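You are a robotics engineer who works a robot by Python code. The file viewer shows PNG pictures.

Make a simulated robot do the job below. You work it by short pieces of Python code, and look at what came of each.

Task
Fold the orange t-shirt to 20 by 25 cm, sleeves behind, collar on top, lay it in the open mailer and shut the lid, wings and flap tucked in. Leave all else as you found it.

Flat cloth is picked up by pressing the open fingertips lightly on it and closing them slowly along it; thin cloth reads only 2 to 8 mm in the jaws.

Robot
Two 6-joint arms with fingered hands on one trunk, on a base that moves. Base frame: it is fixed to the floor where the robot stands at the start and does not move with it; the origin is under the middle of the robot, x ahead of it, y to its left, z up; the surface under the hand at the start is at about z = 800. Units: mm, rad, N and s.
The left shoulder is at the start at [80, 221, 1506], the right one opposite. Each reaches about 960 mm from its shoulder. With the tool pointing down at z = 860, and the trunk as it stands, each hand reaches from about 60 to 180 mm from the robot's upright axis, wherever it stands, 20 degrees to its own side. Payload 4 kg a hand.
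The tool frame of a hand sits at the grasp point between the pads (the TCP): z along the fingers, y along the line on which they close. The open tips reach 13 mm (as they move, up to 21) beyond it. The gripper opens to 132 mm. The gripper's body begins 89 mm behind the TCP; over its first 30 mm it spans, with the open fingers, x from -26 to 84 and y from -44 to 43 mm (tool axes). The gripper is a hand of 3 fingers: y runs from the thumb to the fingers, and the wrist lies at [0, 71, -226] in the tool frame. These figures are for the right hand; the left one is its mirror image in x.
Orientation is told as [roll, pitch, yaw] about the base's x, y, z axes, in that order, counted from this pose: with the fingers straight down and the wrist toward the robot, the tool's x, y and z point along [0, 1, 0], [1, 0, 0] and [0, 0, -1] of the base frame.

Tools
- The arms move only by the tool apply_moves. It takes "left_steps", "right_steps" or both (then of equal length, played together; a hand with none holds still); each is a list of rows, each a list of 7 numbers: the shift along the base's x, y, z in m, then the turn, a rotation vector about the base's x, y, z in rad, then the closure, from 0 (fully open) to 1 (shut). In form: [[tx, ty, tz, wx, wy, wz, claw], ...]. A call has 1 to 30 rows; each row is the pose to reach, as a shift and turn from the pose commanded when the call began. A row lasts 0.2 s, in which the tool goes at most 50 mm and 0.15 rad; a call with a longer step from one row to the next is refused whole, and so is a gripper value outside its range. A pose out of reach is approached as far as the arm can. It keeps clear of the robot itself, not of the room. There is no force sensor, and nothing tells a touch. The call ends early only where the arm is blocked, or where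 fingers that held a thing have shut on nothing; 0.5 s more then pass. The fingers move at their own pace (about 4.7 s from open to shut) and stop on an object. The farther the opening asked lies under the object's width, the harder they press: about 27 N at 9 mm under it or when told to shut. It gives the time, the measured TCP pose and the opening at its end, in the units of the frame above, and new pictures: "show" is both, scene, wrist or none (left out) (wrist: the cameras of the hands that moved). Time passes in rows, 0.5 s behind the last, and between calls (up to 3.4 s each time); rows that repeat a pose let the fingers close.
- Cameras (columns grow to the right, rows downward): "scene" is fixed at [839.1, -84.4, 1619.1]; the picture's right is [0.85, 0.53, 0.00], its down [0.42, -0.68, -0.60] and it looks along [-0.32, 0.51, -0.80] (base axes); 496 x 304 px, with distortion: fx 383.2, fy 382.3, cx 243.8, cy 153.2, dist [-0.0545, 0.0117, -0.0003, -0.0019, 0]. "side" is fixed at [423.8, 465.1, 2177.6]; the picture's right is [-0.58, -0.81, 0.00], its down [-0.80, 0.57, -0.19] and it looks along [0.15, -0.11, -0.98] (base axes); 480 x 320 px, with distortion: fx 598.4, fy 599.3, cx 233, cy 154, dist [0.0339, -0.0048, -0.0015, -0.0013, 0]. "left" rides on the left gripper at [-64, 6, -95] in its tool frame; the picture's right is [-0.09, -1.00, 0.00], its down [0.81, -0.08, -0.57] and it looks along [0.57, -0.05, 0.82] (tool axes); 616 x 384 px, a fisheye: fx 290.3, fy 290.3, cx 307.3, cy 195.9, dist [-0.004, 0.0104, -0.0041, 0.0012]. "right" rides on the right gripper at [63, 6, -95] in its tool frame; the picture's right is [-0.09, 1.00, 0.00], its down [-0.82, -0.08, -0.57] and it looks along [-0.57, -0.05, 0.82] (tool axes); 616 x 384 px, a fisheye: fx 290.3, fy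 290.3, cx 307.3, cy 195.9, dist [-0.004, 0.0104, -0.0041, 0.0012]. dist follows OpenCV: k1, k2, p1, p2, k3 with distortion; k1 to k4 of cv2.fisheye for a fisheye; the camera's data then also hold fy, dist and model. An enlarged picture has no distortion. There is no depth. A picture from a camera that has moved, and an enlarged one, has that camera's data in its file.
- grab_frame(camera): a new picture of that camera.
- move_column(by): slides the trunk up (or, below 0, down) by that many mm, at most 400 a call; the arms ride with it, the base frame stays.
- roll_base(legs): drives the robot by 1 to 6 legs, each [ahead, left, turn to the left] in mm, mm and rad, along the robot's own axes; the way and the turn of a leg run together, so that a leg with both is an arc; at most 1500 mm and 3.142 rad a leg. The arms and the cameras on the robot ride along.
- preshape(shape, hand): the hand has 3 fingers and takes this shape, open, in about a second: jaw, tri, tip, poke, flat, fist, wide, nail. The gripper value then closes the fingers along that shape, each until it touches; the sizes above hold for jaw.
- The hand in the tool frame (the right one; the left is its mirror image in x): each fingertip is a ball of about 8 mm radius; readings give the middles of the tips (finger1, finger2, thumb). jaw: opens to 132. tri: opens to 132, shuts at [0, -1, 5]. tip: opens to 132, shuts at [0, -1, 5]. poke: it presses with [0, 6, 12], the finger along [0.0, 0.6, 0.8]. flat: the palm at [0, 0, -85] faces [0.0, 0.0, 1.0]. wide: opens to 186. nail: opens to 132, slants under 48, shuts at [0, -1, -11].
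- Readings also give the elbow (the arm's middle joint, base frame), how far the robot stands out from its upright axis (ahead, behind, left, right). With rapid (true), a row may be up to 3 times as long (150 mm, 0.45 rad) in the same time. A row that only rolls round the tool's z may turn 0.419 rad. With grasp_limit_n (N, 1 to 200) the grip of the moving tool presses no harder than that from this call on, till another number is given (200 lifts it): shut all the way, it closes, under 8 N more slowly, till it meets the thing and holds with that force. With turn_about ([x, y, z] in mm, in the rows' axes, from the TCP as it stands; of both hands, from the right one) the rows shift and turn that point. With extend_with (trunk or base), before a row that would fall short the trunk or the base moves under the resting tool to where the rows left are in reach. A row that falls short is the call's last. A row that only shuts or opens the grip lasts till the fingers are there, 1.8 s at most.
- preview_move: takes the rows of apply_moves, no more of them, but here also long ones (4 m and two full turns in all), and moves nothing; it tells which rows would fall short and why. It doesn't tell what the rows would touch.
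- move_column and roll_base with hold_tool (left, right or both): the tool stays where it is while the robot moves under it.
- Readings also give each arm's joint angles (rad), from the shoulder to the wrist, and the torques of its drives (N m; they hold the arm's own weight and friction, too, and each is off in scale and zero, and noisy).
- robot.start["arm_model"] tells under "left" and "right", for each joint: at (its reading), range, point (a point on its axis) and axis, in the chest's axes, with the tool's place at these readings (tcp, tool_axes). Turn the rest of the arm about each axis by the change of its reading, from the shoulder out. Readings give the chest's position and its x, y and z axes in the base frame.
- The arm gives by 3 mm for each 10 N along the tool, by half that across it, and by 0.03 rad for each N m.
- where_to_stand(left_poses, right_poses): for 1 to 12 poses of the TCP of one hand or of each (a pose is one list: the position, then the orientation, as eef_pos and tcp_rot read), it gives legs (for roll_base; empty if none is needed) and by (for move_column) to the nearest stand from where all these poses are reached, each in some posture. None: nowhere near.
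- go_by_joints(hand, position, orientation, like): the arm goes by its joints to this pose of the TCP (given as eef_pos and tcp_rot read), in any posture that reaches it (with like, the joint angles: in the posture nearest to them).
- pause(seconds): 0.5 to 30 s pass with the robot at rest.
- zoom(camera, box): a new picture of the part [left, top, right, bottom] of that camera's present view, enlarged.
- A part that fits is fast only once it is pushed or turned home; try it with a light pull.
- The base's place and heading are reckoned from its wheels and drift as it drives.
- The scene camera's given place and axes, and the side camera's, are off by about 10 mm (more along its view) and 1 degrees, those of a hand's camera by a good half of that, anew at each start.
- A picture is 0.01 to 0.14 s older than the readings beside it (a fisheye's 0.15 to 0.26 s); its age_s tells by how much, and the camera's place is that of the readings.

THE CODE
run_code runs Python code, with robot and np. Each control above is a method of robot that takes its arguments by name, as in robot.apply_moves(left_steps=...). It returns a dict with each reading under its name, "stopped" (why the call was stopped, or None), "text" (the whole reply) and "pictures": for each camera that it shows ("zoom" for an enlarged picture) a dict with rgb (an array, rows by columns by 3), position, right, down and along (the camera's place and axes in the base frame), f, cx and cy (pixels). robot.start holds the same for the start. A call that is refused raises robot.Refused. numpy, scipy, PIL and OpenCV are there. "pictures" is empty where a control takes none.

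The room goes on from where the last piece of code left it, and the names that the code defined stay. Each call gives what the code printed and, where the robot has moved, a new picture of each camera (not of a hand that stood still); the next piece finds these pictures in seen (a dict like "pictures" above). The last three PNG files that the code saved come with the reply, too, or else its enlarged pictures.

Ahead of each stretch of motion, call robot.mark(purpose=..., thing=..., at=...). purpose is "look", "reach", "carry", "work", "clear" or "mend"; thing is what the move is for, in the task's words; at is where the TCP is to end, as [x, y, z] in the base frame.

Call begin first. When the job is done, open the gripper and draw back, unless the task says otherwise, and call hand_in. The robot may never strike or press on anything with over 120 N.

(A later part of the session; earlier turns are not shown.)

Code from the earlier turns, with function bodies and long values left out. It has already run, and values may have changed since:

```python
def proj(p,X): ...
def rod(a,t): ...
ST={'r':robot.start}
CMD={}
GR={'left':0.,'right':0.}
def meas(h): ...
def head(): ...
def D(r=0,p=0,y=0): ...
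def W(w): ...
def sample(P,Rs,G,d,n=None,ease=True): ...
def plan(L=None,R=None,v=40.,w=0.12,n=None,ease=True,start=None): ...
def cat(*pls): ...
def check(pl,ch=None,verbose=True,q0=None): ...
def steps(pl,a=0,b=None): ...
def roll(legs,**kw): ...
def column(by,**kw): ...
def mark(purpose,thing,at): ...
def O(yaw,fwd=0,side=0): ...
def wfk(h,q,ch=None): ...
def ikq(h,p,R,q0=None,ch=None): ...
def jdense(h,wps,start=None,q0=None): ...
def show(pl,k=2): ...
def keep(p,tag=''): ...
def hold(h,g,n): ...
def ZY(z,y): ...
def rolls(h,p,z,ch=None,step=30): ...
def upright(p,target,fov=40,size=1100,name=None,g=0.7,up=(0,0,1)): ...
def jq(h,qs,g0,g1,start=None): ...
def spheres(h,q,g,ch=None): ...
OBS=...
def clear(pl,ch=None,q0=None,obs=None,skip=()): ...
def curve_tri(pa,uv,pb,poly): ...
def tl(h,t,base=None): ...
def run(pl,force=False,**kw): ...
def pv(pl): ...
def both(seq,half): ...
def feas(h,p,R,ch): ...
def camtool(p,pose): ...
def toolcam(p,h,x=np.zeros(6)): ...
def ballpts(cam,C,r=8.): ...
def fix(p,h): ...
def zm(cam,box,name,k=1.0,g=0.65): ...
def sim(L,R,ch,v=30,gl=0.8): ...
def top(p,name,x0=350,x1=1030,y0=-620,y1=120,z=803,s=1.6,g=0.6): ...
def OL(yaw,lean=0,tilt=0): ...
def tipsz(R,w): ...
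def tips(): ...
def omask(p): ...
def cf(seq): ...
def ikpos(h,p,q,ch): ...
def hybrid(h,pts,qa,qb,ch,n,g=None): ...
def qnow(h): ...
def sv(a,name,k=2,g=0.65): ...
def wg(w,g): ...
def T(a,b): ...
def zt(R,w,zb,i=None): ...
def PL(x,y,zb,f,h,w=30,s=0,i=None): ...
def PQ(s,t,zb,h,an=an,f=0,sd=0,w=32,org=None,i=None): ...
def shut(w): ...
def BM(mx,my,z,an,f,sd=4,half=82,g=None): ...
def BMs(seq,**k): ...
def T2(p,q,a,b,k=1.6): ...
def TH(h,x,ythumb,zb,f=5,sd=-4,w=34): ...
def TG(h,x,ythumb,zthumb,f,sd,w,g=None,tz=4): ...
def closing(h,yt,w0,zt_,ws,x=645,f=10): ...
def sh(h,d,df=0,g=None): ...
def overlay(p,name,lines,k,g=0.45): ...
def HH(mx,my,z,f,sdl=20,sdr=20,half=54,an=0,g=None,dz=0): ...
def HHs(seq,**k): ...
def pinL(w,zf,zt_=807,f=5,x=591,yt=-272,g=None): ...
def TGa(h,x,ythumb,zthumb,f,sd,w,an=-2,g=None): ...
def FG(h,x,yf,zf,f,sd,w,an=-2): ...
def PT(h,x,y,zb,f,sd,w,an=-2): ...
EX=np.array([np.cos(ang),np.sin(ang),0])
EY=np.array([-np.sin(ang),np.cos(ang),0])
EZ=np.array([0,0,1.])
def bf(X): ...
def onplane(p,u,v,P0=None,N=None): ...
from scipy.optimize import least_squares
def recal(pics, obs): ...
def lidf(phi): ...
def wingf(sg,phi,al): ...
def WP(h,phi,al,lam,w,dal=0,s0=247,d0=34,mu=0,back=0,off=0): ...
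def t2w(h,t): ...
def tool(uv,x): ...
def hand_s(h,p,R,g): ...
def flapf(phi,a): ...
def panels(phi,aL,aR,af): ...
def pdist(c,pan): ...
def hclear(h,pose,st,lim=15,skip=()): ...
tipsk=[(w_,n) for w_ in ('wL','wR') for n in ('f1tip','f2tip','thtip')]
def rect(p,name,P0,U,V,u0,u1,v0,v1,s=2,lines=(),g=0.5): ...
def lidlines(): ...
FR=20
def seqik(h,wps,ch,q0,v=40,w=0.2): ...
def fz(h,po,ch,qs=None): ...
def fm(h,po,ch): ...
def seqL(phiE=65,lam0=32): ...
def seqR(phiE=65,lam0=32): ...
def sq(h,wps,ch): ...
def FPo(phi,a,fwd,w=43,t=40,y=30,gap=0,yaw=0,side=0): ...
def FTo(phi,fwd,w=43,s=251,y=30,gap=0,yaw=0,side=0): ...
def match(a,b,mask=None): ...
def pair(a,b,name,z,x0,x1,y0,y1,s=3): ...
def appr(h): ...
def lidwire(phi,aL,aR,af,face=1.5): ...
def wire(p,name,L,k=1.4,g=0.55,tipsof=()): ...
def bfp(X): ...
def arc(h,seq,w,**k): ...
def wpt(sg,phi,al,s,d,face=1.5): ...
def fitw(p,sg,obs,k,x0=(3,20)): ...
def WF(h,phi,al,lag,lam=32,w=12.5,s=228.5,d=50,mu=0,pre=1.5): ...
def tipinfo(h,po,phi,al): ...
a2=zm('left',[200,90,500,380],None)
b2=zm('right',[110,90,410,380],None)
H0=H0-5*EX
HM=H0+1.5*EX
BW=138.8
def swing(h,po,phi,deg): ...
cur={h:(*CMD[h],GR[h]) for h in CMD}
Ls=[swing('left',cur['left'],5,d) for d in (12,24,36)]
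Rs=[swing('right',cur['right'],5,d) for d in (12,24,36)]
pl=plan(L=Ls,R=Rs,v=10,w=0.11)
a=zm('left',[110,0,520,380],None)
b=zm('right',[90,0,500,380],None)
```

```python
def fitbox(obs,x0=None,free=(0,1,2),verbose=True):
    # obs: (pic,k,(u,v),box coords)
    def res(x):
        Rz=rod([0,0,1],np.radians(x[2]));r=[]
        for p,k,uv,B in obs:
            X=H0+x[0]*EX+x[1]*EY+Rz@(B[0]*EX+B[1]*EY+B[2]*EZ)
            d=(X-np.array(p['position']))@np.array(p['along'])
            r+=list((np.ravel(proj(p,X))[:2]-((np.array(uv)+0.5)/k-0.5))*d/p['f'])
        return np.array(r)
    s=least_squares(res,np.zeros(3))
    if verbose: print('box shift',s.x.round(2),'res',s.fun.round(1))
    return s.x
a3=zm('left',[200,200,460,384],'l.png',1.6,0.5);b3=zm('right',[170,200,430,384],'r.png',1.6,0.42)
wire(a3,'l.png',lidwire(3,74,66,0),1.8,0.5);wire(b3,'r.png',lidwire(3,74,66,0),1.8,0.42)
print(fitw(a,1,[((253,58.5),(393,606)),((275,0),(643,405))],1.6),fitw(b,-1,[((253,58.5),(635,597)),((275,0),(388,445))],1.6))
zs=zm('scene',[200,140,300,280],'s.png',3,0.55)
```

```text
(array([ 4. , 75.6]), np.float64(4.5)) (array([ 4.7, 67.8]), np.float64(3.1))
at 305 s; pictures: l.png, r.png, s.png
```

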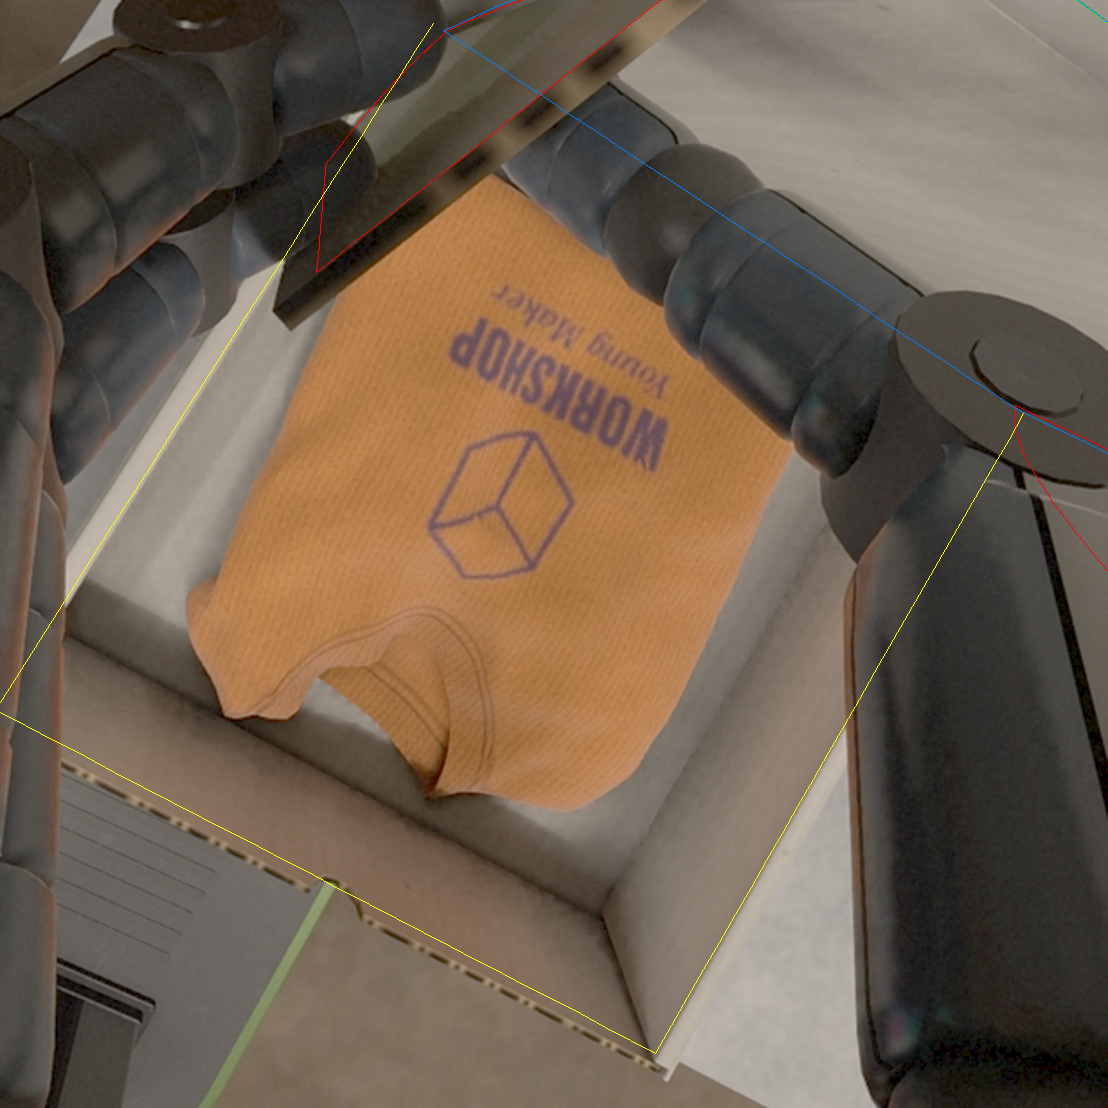

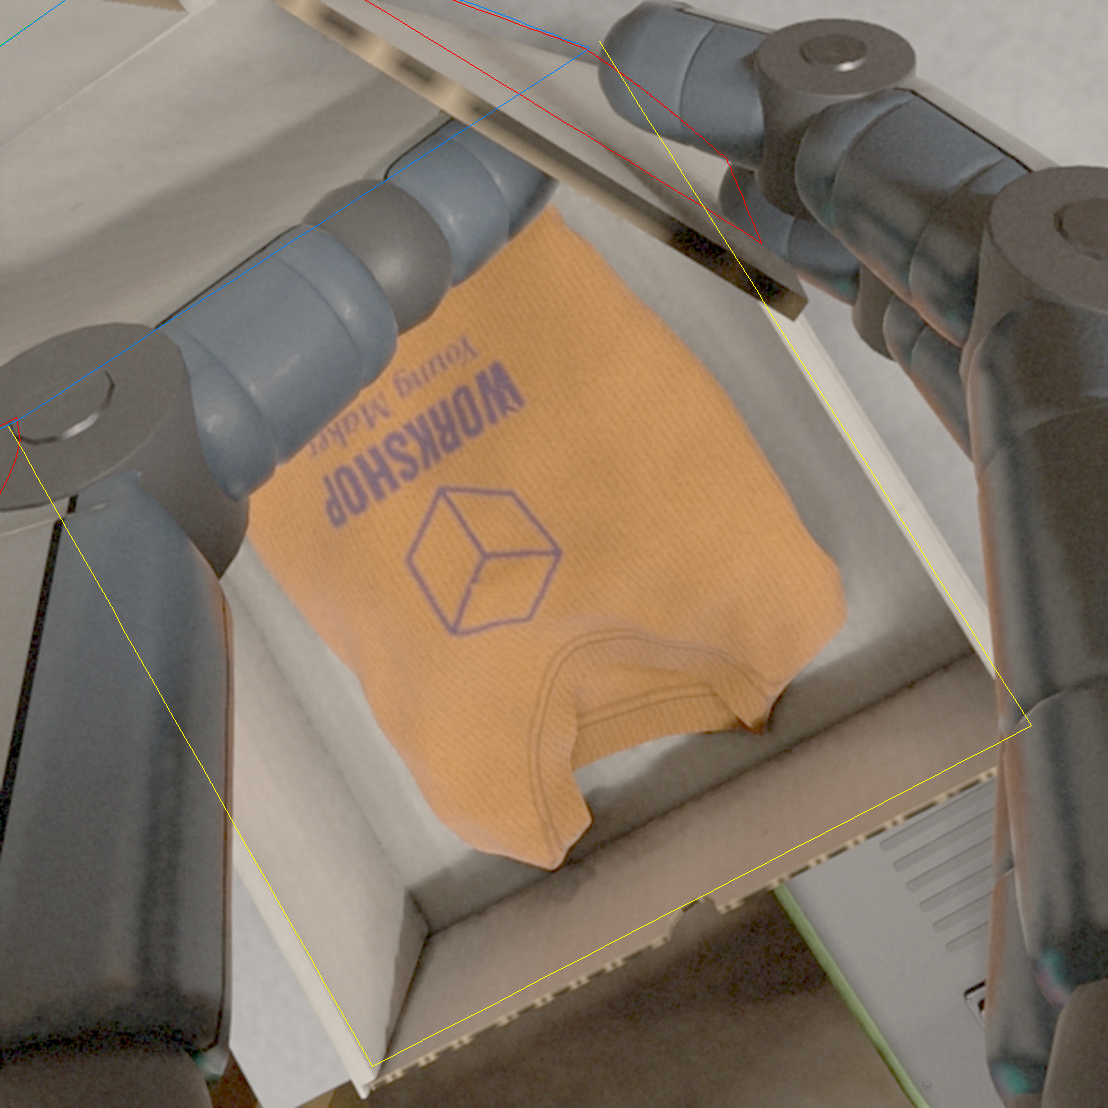

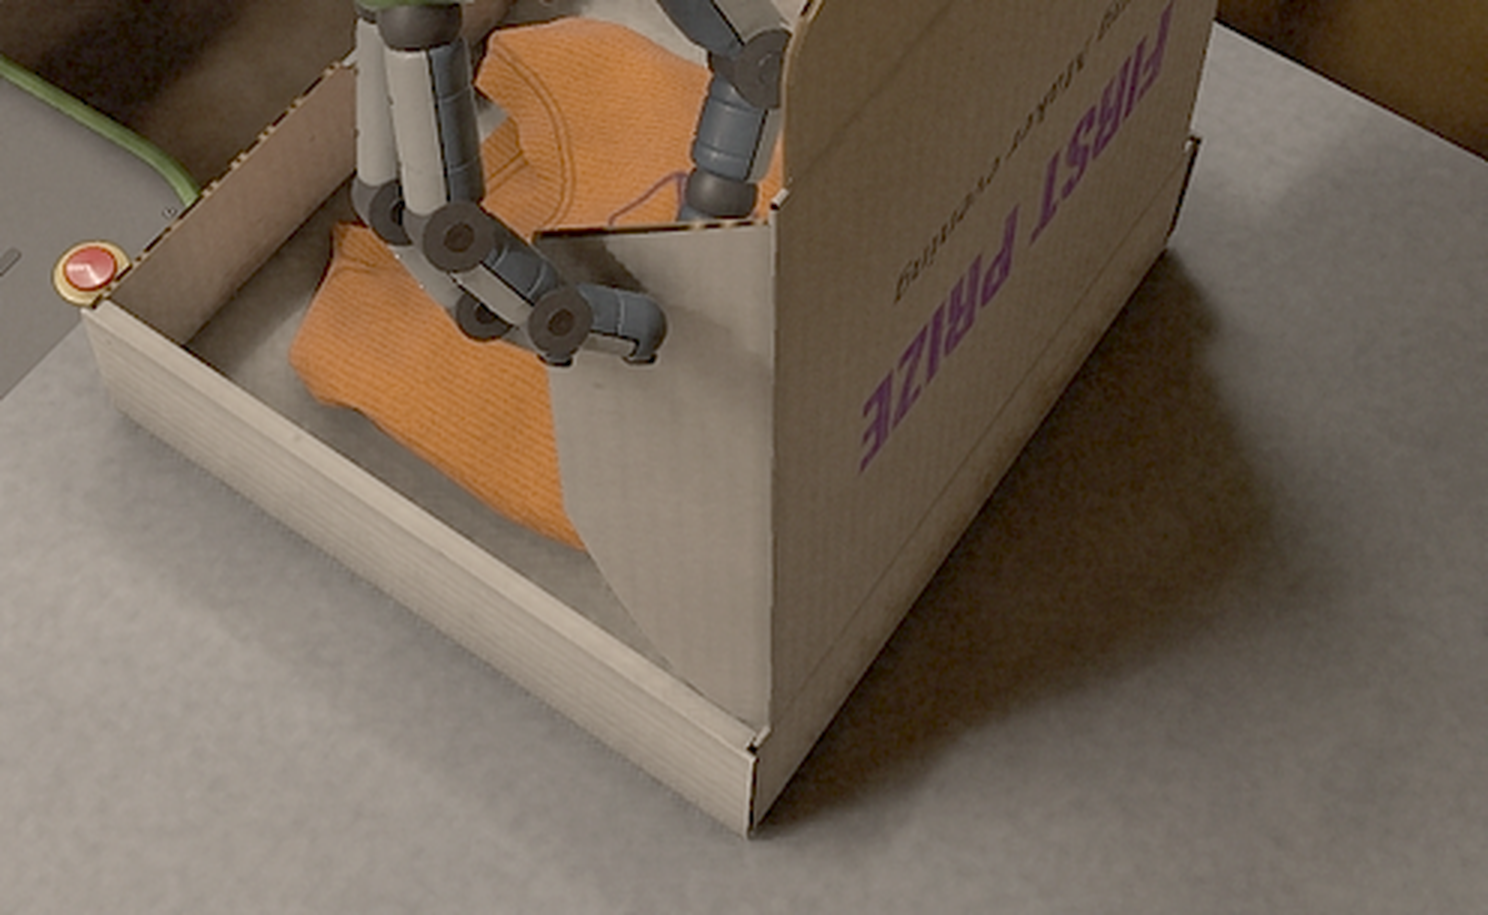

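```python
H0=H0-6*EX-0.3*EY;HM=H0+1.5*EX
fl=fitw(a,1,[((253,58.5),(393,606)),((275,0),(643,405))],1.6);fr=fitw(b,-1,[((253,58.5),(635,597)),((275,0),(388,445))],1.6);print(fl,fr)
PH=3.1
cur={h:(*CMD[h],GR[h]) for h in CMD}
def ofing(h,R,w=12.5): return R@np.array([12 if h=='left' else -12,w/2+8,4.5])
def stage4(h,al0,al1=94,n=4):
    sg=1 if h=='left' else -1;es,en=lidf(PH);c=HM+sg*BW*EY;p,R,g=cur[h]
    ed,nw=wingf(sg,PH,al0);f=p+ofing(h,R)-c;s,d,w0=f@es,f@ed,f@nw;print(h,'outer finger nominal',round(s,1),round(d,1),round(w0,1))
    out=[]
    for t in np.linspace(0,1,n+1)[1:]:
        al=al0+(al1-al0)*t;ed,nw=wingf(sg,PH,al);Rn=rod(es,-sg*np.radians(23*t))@R
        f=c+(s-1.5*t)*es+(d+(46-d)*t)*ed+(w0+(-9-w0)*t**2)*nw
        out.append((f-ofing(h,Rn),Rn,g));print('  ',round(al),tipinfo(h,out[-1],PH,al))
    return out
L4=stage4('left',75);R4=stage4('right',68)
pl=plan(L=L4,R=R4,v=8,w=0.08);check(pl)
for h,po in (('left',L4[-1]),('right',R4[-1])):
    es,en=lidf(PH);z=-po[1][:,2];print(h,'lam',np.degrees(np.arctan2(z@en,z@es)).round(1),'mu',np.degrees(np.arcsin(z@EY)).round(1),hclear(h,po,(PH,94,94,0),skip=tipsk))
```

```text
(array([ 2.7, 75. ]), np.float64(2.8)) (array([ 3.4, 67.8]), np.float64(2.8))
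left outer finger nominal 227.4 44.5 -4.5
   80 [(227.0, 44.9, -4.8), (239.8, 28.2, -16.5), (235.6, 21.0, 13.8)]
   84 [(226.7, 45.2, -5.6), (239.4, 26.8, -14.1), (235.2, 25.2, 16.9)]
   89 [(226.3, 45.6, -7.0), (239.0, 25.9, -12.0), (234.9, 30.0, 18.8)]
   94 [(225.9, 46.0, -9.0), (238.6, 25.7, -10.3), (234.5, 35.4, 19.3)]
right outer finger nominal 227.4 44.5 1.5
   74 [(239.8, 29.4, -12.3), (227.0, 44.9, 0.9), (235.6, 19.4, 17.1)]
   81 [(239.4, 27.3, -10.7), (226.7, 45.2, -1.1), (235.2, 23.8, 20.2)]
   88 [(239.0, 26.1, -10.0), (226.3, 45.6, -4.4), (234.9, 29.2, 21.0)]
   94 [(238.6, 25.7, -10.3), (225.9, 46.0, -9.0), (234.5, 35.4, 19.3)]
left 8 rows bad [] min margin 0.66 (7, 4) max dq 0.07 q [0.01, 0.49, 1.46, 0.74, -1.34, 1.47]
right 8 rows bad [] min margin 0.74 (7, 4) max dq 0.07 q [-0.08, 0.46, 1.5, 0.65, -1.27, 1.6]
left lam 32.3 mu 0.1 {'wL': (3.6, 'f2d')}
right lam 32.3 mu -0.1 {'wR': (3.6, 'f2d')}
at 305 s; pictures: none, as the robot has not moved
```

```python
mark('work','the lid\'s wings',pl['left'][-1][0])
run(pl);tips()
a=zm('left',[130,40,500,380],None);b=zm('right',[110,40,480,380],None)
wire(a,'l.png',lidwire(PH,94,94,0),1.8,0.5,tipsof=['left']);wire(b,'r.png',lidwire(PH,94,94,0),1.8,0.42,tipsof=['right'])
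zd=zm('side',[90,25,340,275],'d.png',2.2,0.6)
for h in CMD: print(h,[bfp(t2w(h,t)).round(1) for t in ST['r'][h+'_fingertips']])
```

```text
t 307.0 stopped None base [-96.9, 320.7, 0.006] chest [-90.5, 318.9, 1499.6]
  left [660.8, 475.7, 1103.3] [-35.29   3.67  94.08] w 12.2 q [0.01, 0.48, 0.0, 1.49, 0.74, -1.35, 1.49] cmd [ 662.78  473.45 1101.09]
  right [654.7, 209.0, 1102.3] [ 35.18   3.78 -96.49] w 11.2 q [-0.07, 0.46, 0.0, 1.53, 0.65, -1.28, 1.6] cmd [ 656.57  209.96 1101.09]
left [[-12.5, 11.7, 4.9], [12.1, 14.5, 5.9], [-0.2, -13.2, 3.4]] bottoms [1097.77 1082.59 1093.49] tau [-3.01, 17.33, 1.37, 6.56, 1.61, 0.12, 0.06]
right [[12.0, 13.8, 4.2], [-12.0, 11.8, 5.4], [0.2, -15.0, 3.9]] bottoms [1096.86 1082.22 1092.22] tau [-1.85, 19.47, -0.2, 8.57, 1.38, 0.51, -0.1]
left [array([-38.9, 147. , 239.3]), array([-58.5, 147. , 224.1]), array([-47.4, 120.9, 235. ])]
right [array([ -39.7, -147.8,  238.4]), array([ -58.2, -143.2,  223.7]), array([ -46.8, -117.9,  233.7])]
at 307 s; pictures: scene, right, left, side, l.png, r.png, d.png
```

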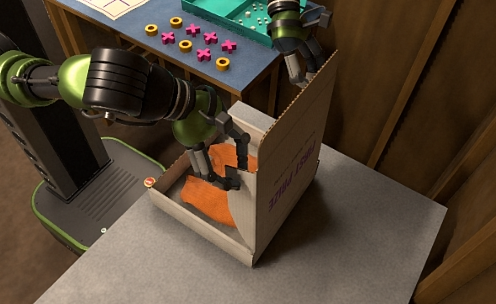

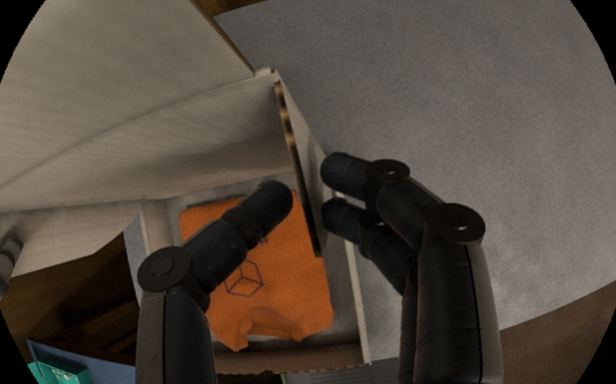

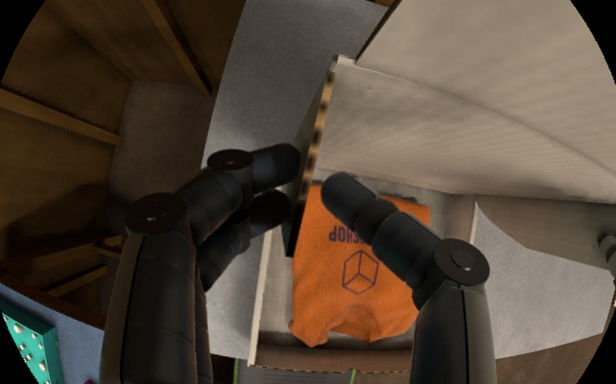

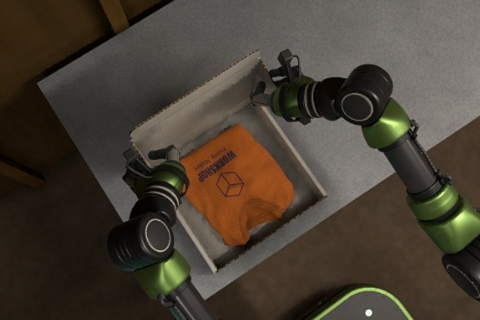

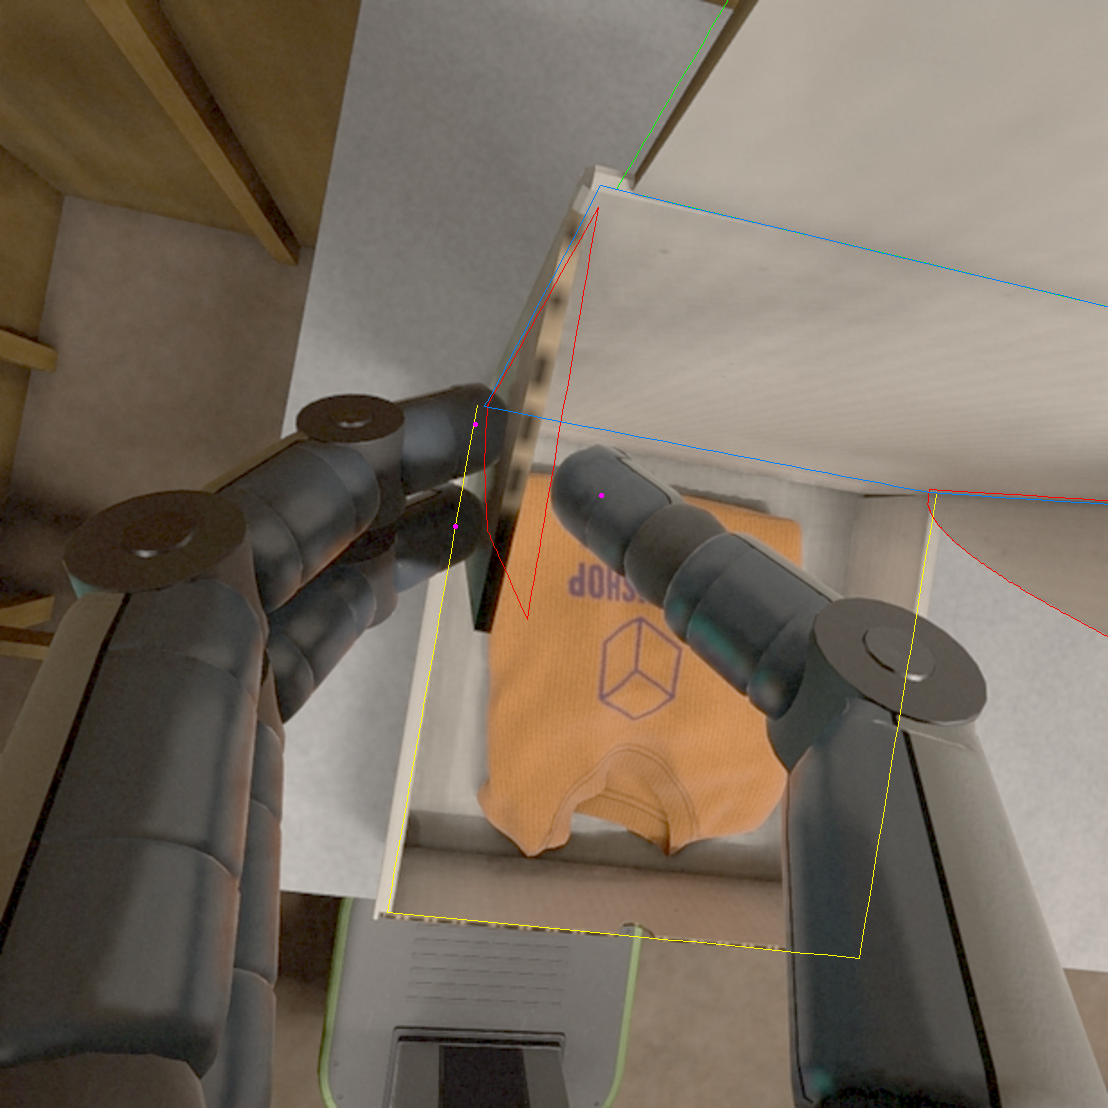

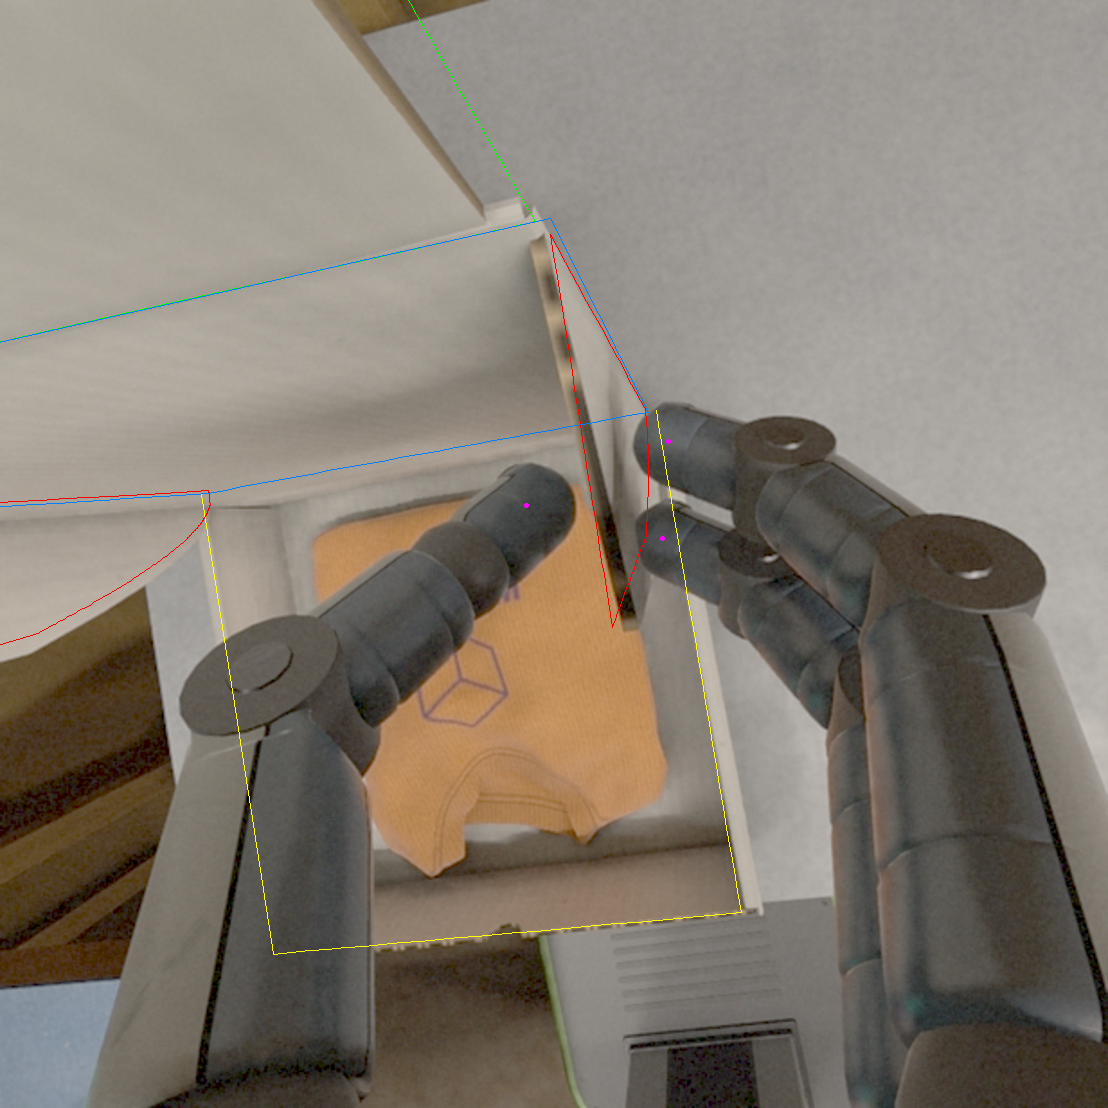

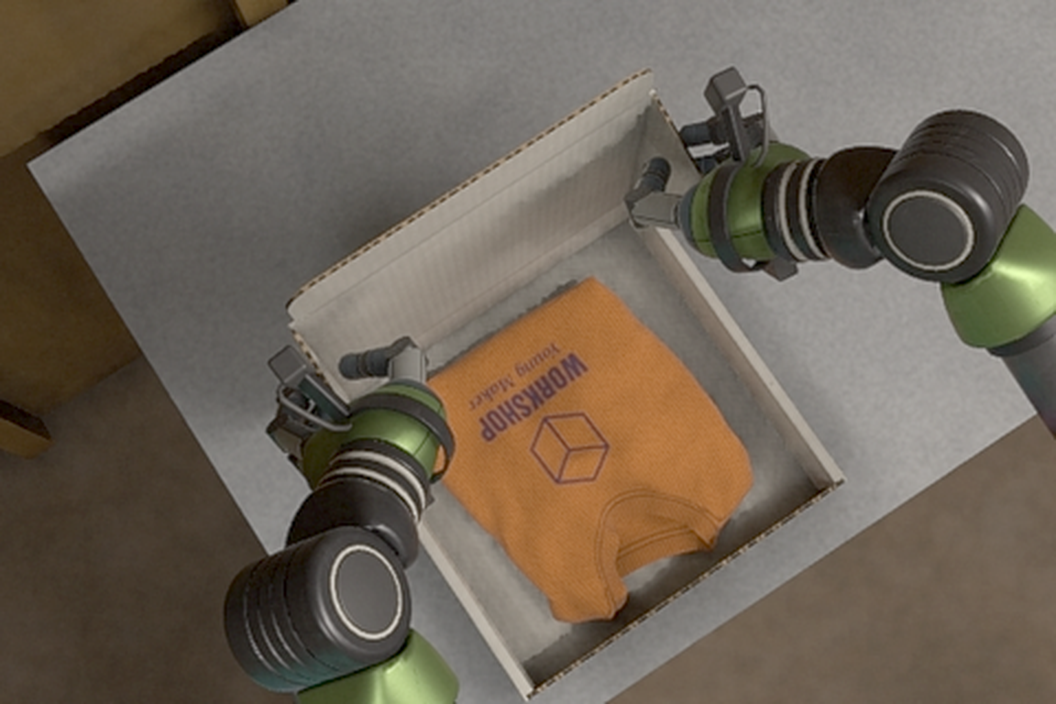

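```python
FD=60;FW=136
FOUT=np.array([(-FW,0)]+[(-FW+FR-FR*np.cos(a_),FD-FR+FR*np.sin(a_)) for a_ in np.linspace(0,np.pi/2,5)]+[(FW-FR+FR*np.sin(a_),FD-FR+FR*np.cos(a_)) for a_ in np.linspace(0,np.pi/2,5)]+[(FW,0)],np.float32)
print(fitw(a,1,[((253,58.5),(490,632)),((275,0),(580,222))],1.8,x0=(3,90)),fitw(b,-1,[((253,58.5),(623,629)),((275,0),(531,243))],1.8,x0=(3,90)))
def hinge(po,dphi):
    Rr=rod(EY,-np.radians(dphi));return (HM+Rr@(po[0]-HM),Rr@po[1],po[2])
def shift(po,d,g=None): return (po[0]+np.array(d,float),po[1],po[2] if g is None else g)
PHE=65.5
dR=CMD['right'][0]-meas('right')[0];dL=CMD['left'][0]-meas('left')[0];print(dL,dR)
R0_=(CMD['right'][0]-dR,CMD['right'][1],1.0)
phis=[PH,8,14,20,26,34,42,50,58,PHE]
def lpose(ph):
    t=np.clip((ph-PH)/(26-PH),0,1);u=(ph-PH)/(PHE-PH)
    return WP('left',ph,99-3*u**2,32.3-1.3*u,12.5,s0=234.5+(197-234.5)*t,d0=35.5+(44-35.5)*t,mu=10*u,off=5.3-0.5*u)
Lw=[shift(lpose(ph),dL) for ph in phis];Rw=[shift(hinge(R0_,ph-PH),dR) for ph in phis]
for ph,l,r_ in zip(phis,Lw,Rw): print(ph,l[0].round(0),r_[0].round(0),hclear('left',l,(ph,99,100,0),skip=tipsk),hclear('right',(r_[0],r_[1],W(3)),(ph,99,100,0),skip=tipsk))
po=WP('left',PHE,95,31,3,s0=197,d0=44,mu=10);print('sweep',[hclear('left',po,(PHE,95,95,a_),lim=50).get('flap') for a_ in range(0,120,15)])
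pl=plan(L=Lw,R=Rw,v=16,w=0.07);check(pl);clear(pl,skip=('tip','fing','cam','palm'),obs={k:OBS[k] for k in ('table','wallL','wallR','front')})
print(robot.preview_move(**steps(pl))['text'][:400])
```

```text
(array([ 3.6, 88.5]), np.float64(7.8)) (array([ 3.2, 92.2]), np.float64(11.1))
[ 1.98 -2.25 -2.21] [ 1.87  0.96 -1.21]
3.1 [ 666.  467. 1100.] [ 657.  210. 1101.] {'lid': (14.3, 'f1tip'), 'wL': (1.3, 'f1d')} {'wR': (3.5, 'f1d')}
8 [ 645.  468. 1087.] [ 637.  210. 1096.] {'wL': (1.5, 'f2d')} {'wR': (3.6, 'f1d')}
14 [ 622.  468. 1068.] [ 613.  211. 1087.] {'wL': (1.7, 'f1d')} {'wR': (3.6, 'f1d')}
20 [ 603.  468. 1047.] [ 590.  212. 1076.] {'wL': (1.9, 'f1d')} {'wR': (3.6, 'f1d')}
26 [ 587.  469. 1025.] [ 569.  212. 1062.] {'wL': (2.2, 'f1d')} {'wR': (3.7, 'f1d')}
34 [ 566.  470. 1005.] [ 543.  213. 1041.] {'wL': (2.6, 'f1d')} {'wR': (3.7, 'f1d')}
42 [547. 470. 983.] [ 520.  213. 1016.] {'wL': (3.0, 'f1d')} {'wR': (3.8, 'f1d')}
50 [532. 471. 959.] [501. 214. 988.] {'wL': (3.5, 'f1d')} {'wR': (3.8, 'f1d')}
58 [521. 472. 932.] [486. 214. 958.] {'wL': (4.1, 'f1d')} {'wR': (3.9, 'f1d')}
65.5 [514. 473. 906.] [476. 214. 928.] {'wL': (4.6, 'f1d'), 'sideL': (3.2, 'palm'), 'front': (3.9, 'palm')} {'wR': (3.9, 'f1d')}
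sweep [(32.0, 'cam'), (25.0, 'cam'), (19.1, 'cam'), (16.0, 'cam'), (17.1, 'cam'), (20.1, 'palm'), (16.5, 'thp'), (10.1, 'thp')]
left 20 rows bad [] min margin 0.60 (19, 2) max dq 0.17 q [0.14, 0.18, 0.63, 2.04, -1.3, -0.87]
right 20 rows bad [] min margin 0.33 (19, 3) max dq 0.30 q [-0.19, -0.06, 0.99, 2.53, -0.93, -1.08]
clear {('left', 'table'): (24, 19, 'wrist'), ('left', 'wallL'): (39, 19, 'flange'), ('left', 'front'): (33, 19, 'flange'), ('right', 'table'): (72, 19, 'flange'), ('right', 'wallR'): (77, 19, 'flange'), ('right', 'front'): (77, 19, 'flange')} arms (155, 1, 'fing', 'fing')
every row is in reach
left fingertips at the last pose, as now bent (base frame): [[518.0, 485.0, 919.0], [523.0, 486.0, 895.0], [513.0, 460.0, 908.0]]
right fingertips at the last pose, as now bent (base frame): [[477.0, 199.0, 941.0], [481.0, 203.0, 917.0], [478.0, 229.0, 932.0]]
at 307 s; pictures: scene, side
```

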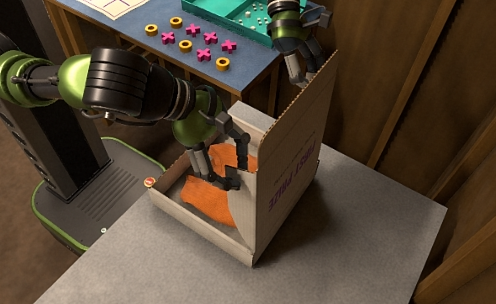

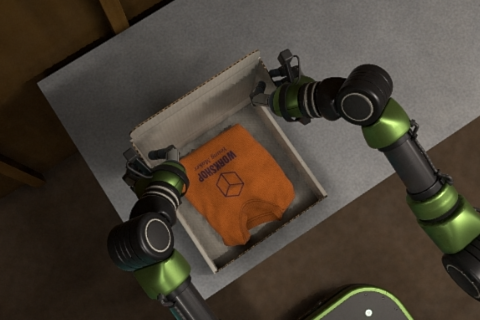

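```python
zd=zm('side',[270,45,350,115],'d.png',2,0.55);zs=zm('scene',[150,80,260,200],'s.png',2,0.5)
L=[((255,0,0),[t2w('right',t)]) for t in ([68,10,-108],[-45,0,-120],[-45,0,-150],[-60,0,-150],[0,0,-115])]
overlay(zd,'d.png',L,2,0.55);overlay(zs,'s.png',L,2.4,0.5)
```

```text
at 307 s; pictures: d.png, s.png
```

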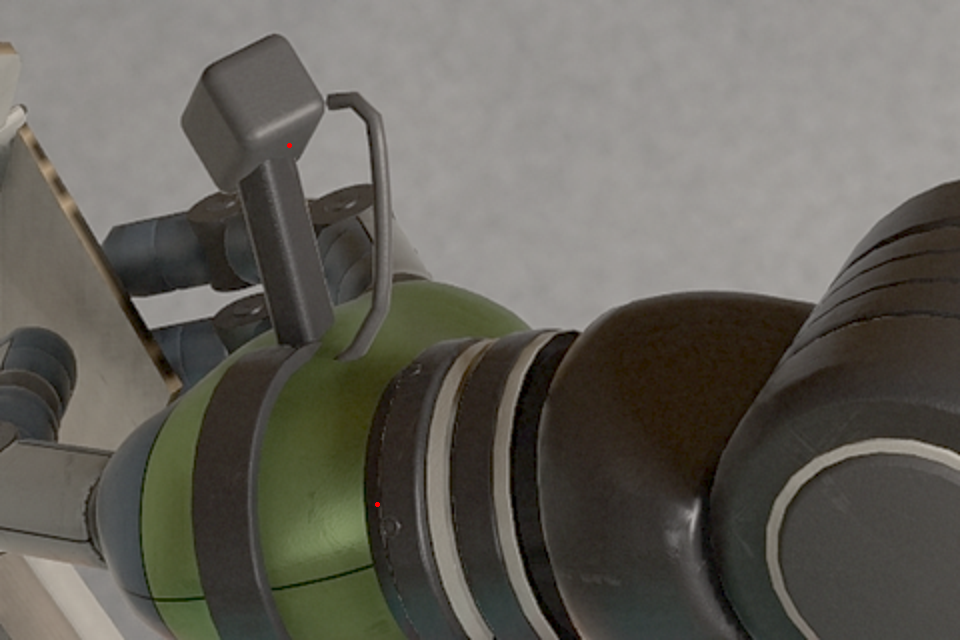

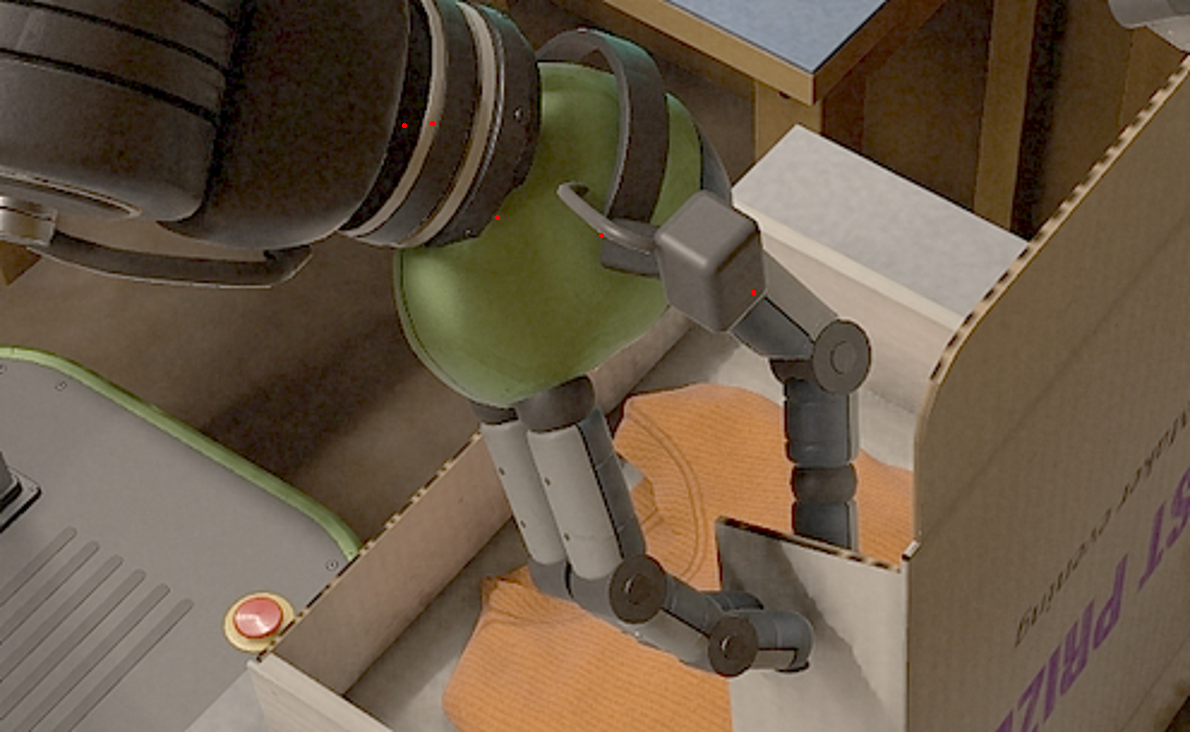

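```python
_hs=hand_s
def hand_s(h,p,R,g):
    S=_hs(h,p,R,g);sx=1 if h=='right' else -1
    for t in np.linspace(0,np.pi,7): S.append((p+R@np.array([48*np.cos(t)*sx,4-52*np.sin(t),-124]),7,'strap'))
    for y in (-8,12):
        for z in (-128,-146): S.append((p+R@np.array([-52*sx,y,z]),11,'plate'))
    return S
LS0,LD0,LLAM,LMU=200,44,27,11
def lpose(ph):
    t=np.clip((ph-PH)/(26-PH),0,1);u=(ph-PH)/(PHE-PH)
    return WP('left',ph,99-3*u**2,32.3+(LLAM-32.3)*u,12.5,s0=234.5+(LS0-234.5)*t,d0=35.5+(LD0-35.5)*t,mu=LMU*u,off=5.3-0.5*u)
po=WP('left',PHE,95,LLAM,3,s0=LS0,d0=LD0,mu=LMU);print(hclear('left',po,(PHE,95,95,0),skip=tipsk,lim=30),'sweep',[hclear('left',po,(PHE,95,95,a_),lim=50).get('flap') for a_ in range(0,120,15)])
print(hclear('right',(*hinge(R0_,PHE-PH)[:2],W(3)),(PHE,95,100,0),skip=tipsk,lim=40))
mark('work','the lid\'s wings',CMD['right'][0])
l0=shift(lpose(PH),dL);r0=shift(R0_,dR)
pl={'left':[((CMD['left'][0]+l0[0])/2,l0[1],l0[2]),l0,l0],'right':[r0,r0,r0]}
run(pl,grasp_limit_n=8);tips()
a=zm('left',[130,40,500,380],None);b=zm('right',[110,40,480,380],None)
wire(a,'l.png',lidwire(PH,99,100,0),1.5,0.5,tipsof=['left']);wire(b,'r.png',lidwire(PH,99,100,0),1.5,0.42,tipsof=['right'])
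```

```text
{'lid': (23.8, 'f1tip'), 'wL': (2.7, 'thd'), 'flap': (27.2, 'cam'), 'sideL': (16.1, 'palm'), 'front': (16.7, 'palm')} sweep [(27.2, 'cam'), (21.5, 'cam'), (17.6, 'cam'), (17.0, 'cam'), (19.9, 'cam'), (14.3, 'palm'), (9.1, 'thp'), (3.8, 'thp')]
{'lid': (18.6, 'f1tip'), 'wR': (3.4, 'thd'), 'flap': (28.9, 'cam'), 'sideR': (30.5, 'f2p'), 'front': (29.4, 'f2p')}
t 308.2 stopped None base [-97.0, 320.7, 0.006] chest [-90.7, 319.0, 1499.6]
  left [663.3, 470.2, 1102.9] [-35.29   4.41  95.  ] w 12.2 q [-0.0, 0.49, 0.0, 1.48, 0.74, -1.33, 1.5] cmd [ 665.72  467.41 1099.85]
  right [655.0, 208.4, 1102.4] [ 35.18   3.78 -96.6 ] w 4.0 q [-0.07, 0.46, 0.0, 1.53, 0.65, -1.28, 1.6] cmd [ 656.57  209.96 1101.09]
left [[-12.5, 11.7, 4.9], [12.2, 17.4, 5.8], [-0.2, -13.2, 3.4]] bottoms [1097.21 1081.81 1093.26] tau [-4.39, 15.72, 1.49, 6.37, 1.89, -0.01, 0.01]
right [[12.2, 11.2, 6.4], [-11.8, 12.7, 4.9], [-0.4, -4.2, 1.9]] bottoms [1095.46 1082.78 1092.9 ] tau [-3.54, 18.67, -0.09, 9.05, 1.56, 0.3, 0.04]
at 308 s; pictures: scene, right, left, side, l.png, r.png
```

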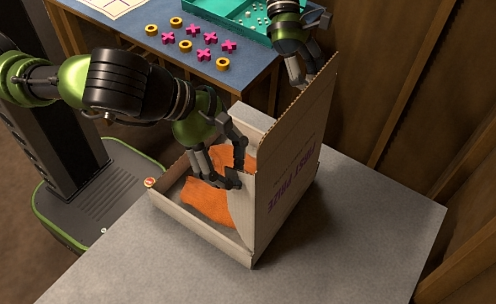

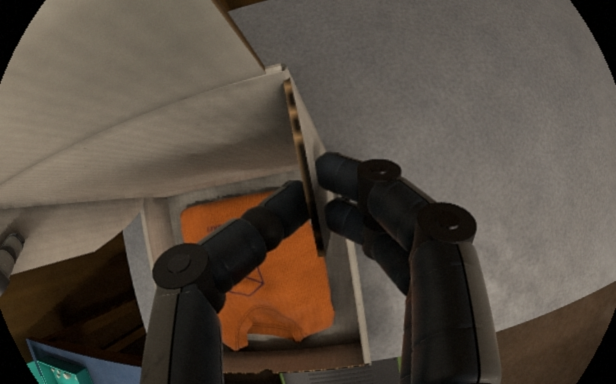

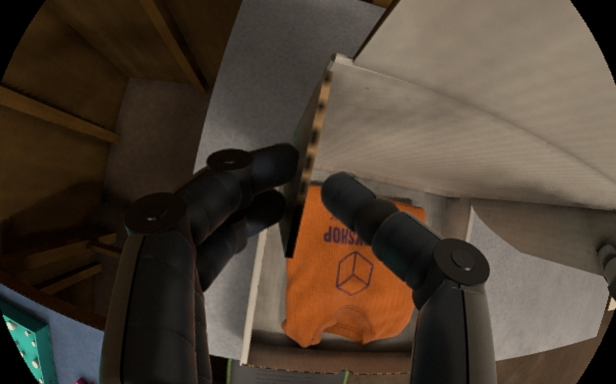

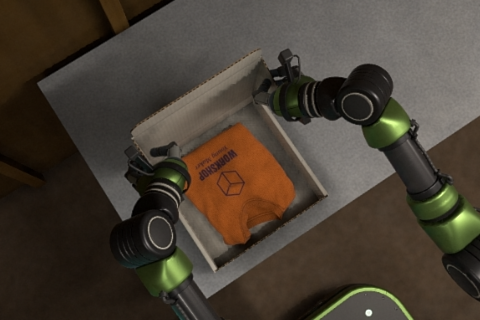

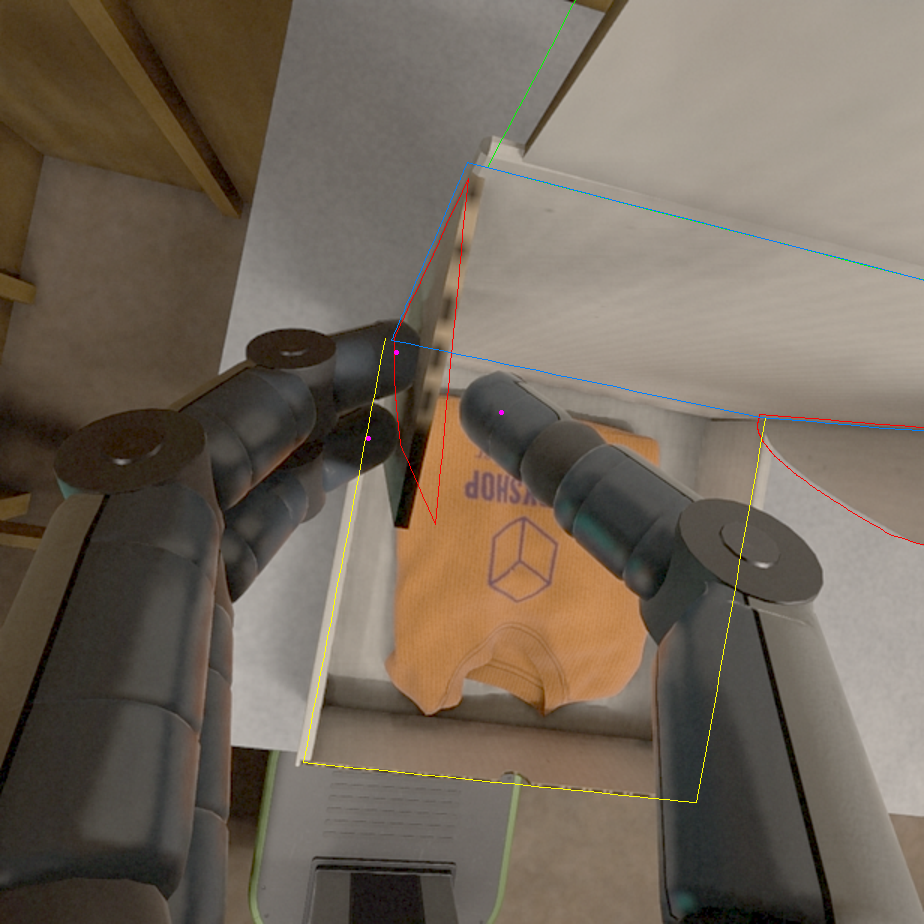

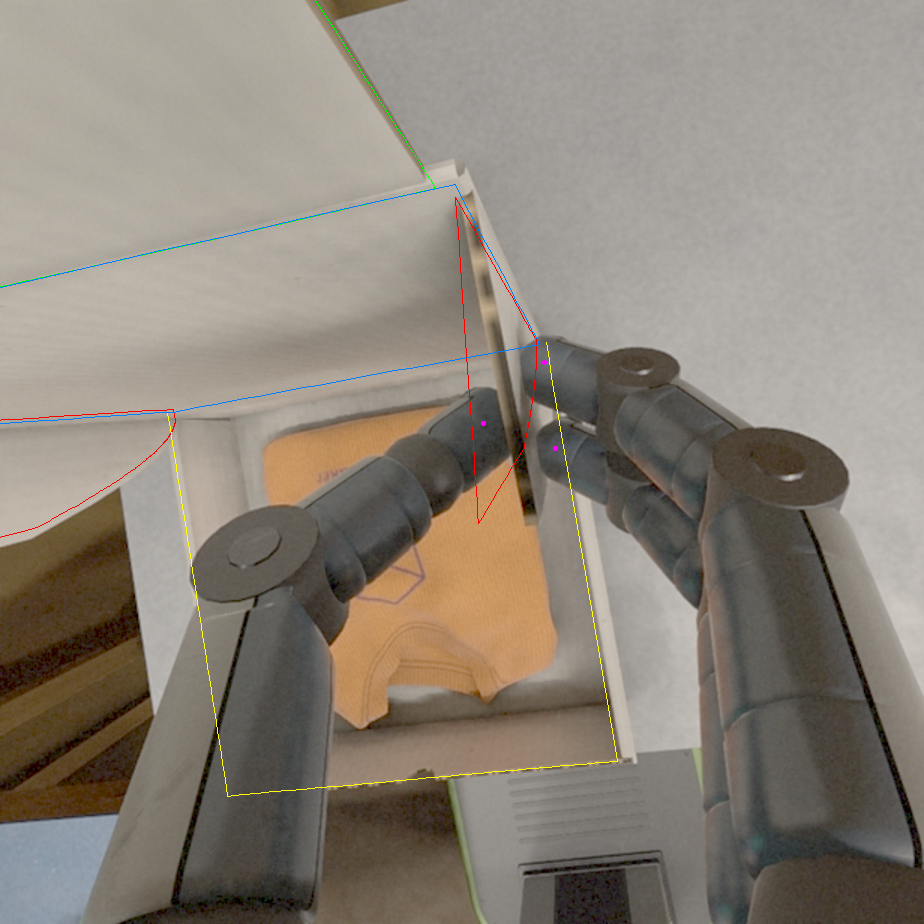

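```python
def fit3(p,sg,obs,k,x0=(3,90,0)):
    def res(x): return np.concatenate([np.ravel(proj(p,wpt(sg,x[0],x[1],s,d)+x[2]*EY))[:2]-np.array(uv)/k for (s,d),uv in obs])
    r=least_squares(res,x0);return r.x.round(1),np.abs(r.fun).max().round(1)
print(fit3(a,1,[((253,58.5),(408,528)),((275,0),(484,178))],1.5),fit3(b,-1,[((253,58.5),(525,525)),((275,0),(463,199))],1.5))
for h in CMD: print(h,[bfp(t2w(h,t)).round(1) for t in ST['r'][h+'_fingertips']])
zs=zm('scene',[140,140,330,280],'s.png',3,0.55)
zd=zm('side',[90,25,340,275],'d.png',2.2,0.6)
```

```text
(array([ 3. , 91.5, -2.3]), np.float64(3.3)) (array([ 3.2, 91.7, -1.2]), np.float64(0.7))
left [array([-36.5, 141.8, 238.7]), array([-56.5, 144.2, 223.3]), array([-44.5, 115.5, 234.8])]
right [array([ -37.7, -145.9,  237. ]), array([ -58.2, -144.7,  224.3]), array([ -49.1, -129.2,  234.4])]
at 308 s; pictures: s.png, d.png
```

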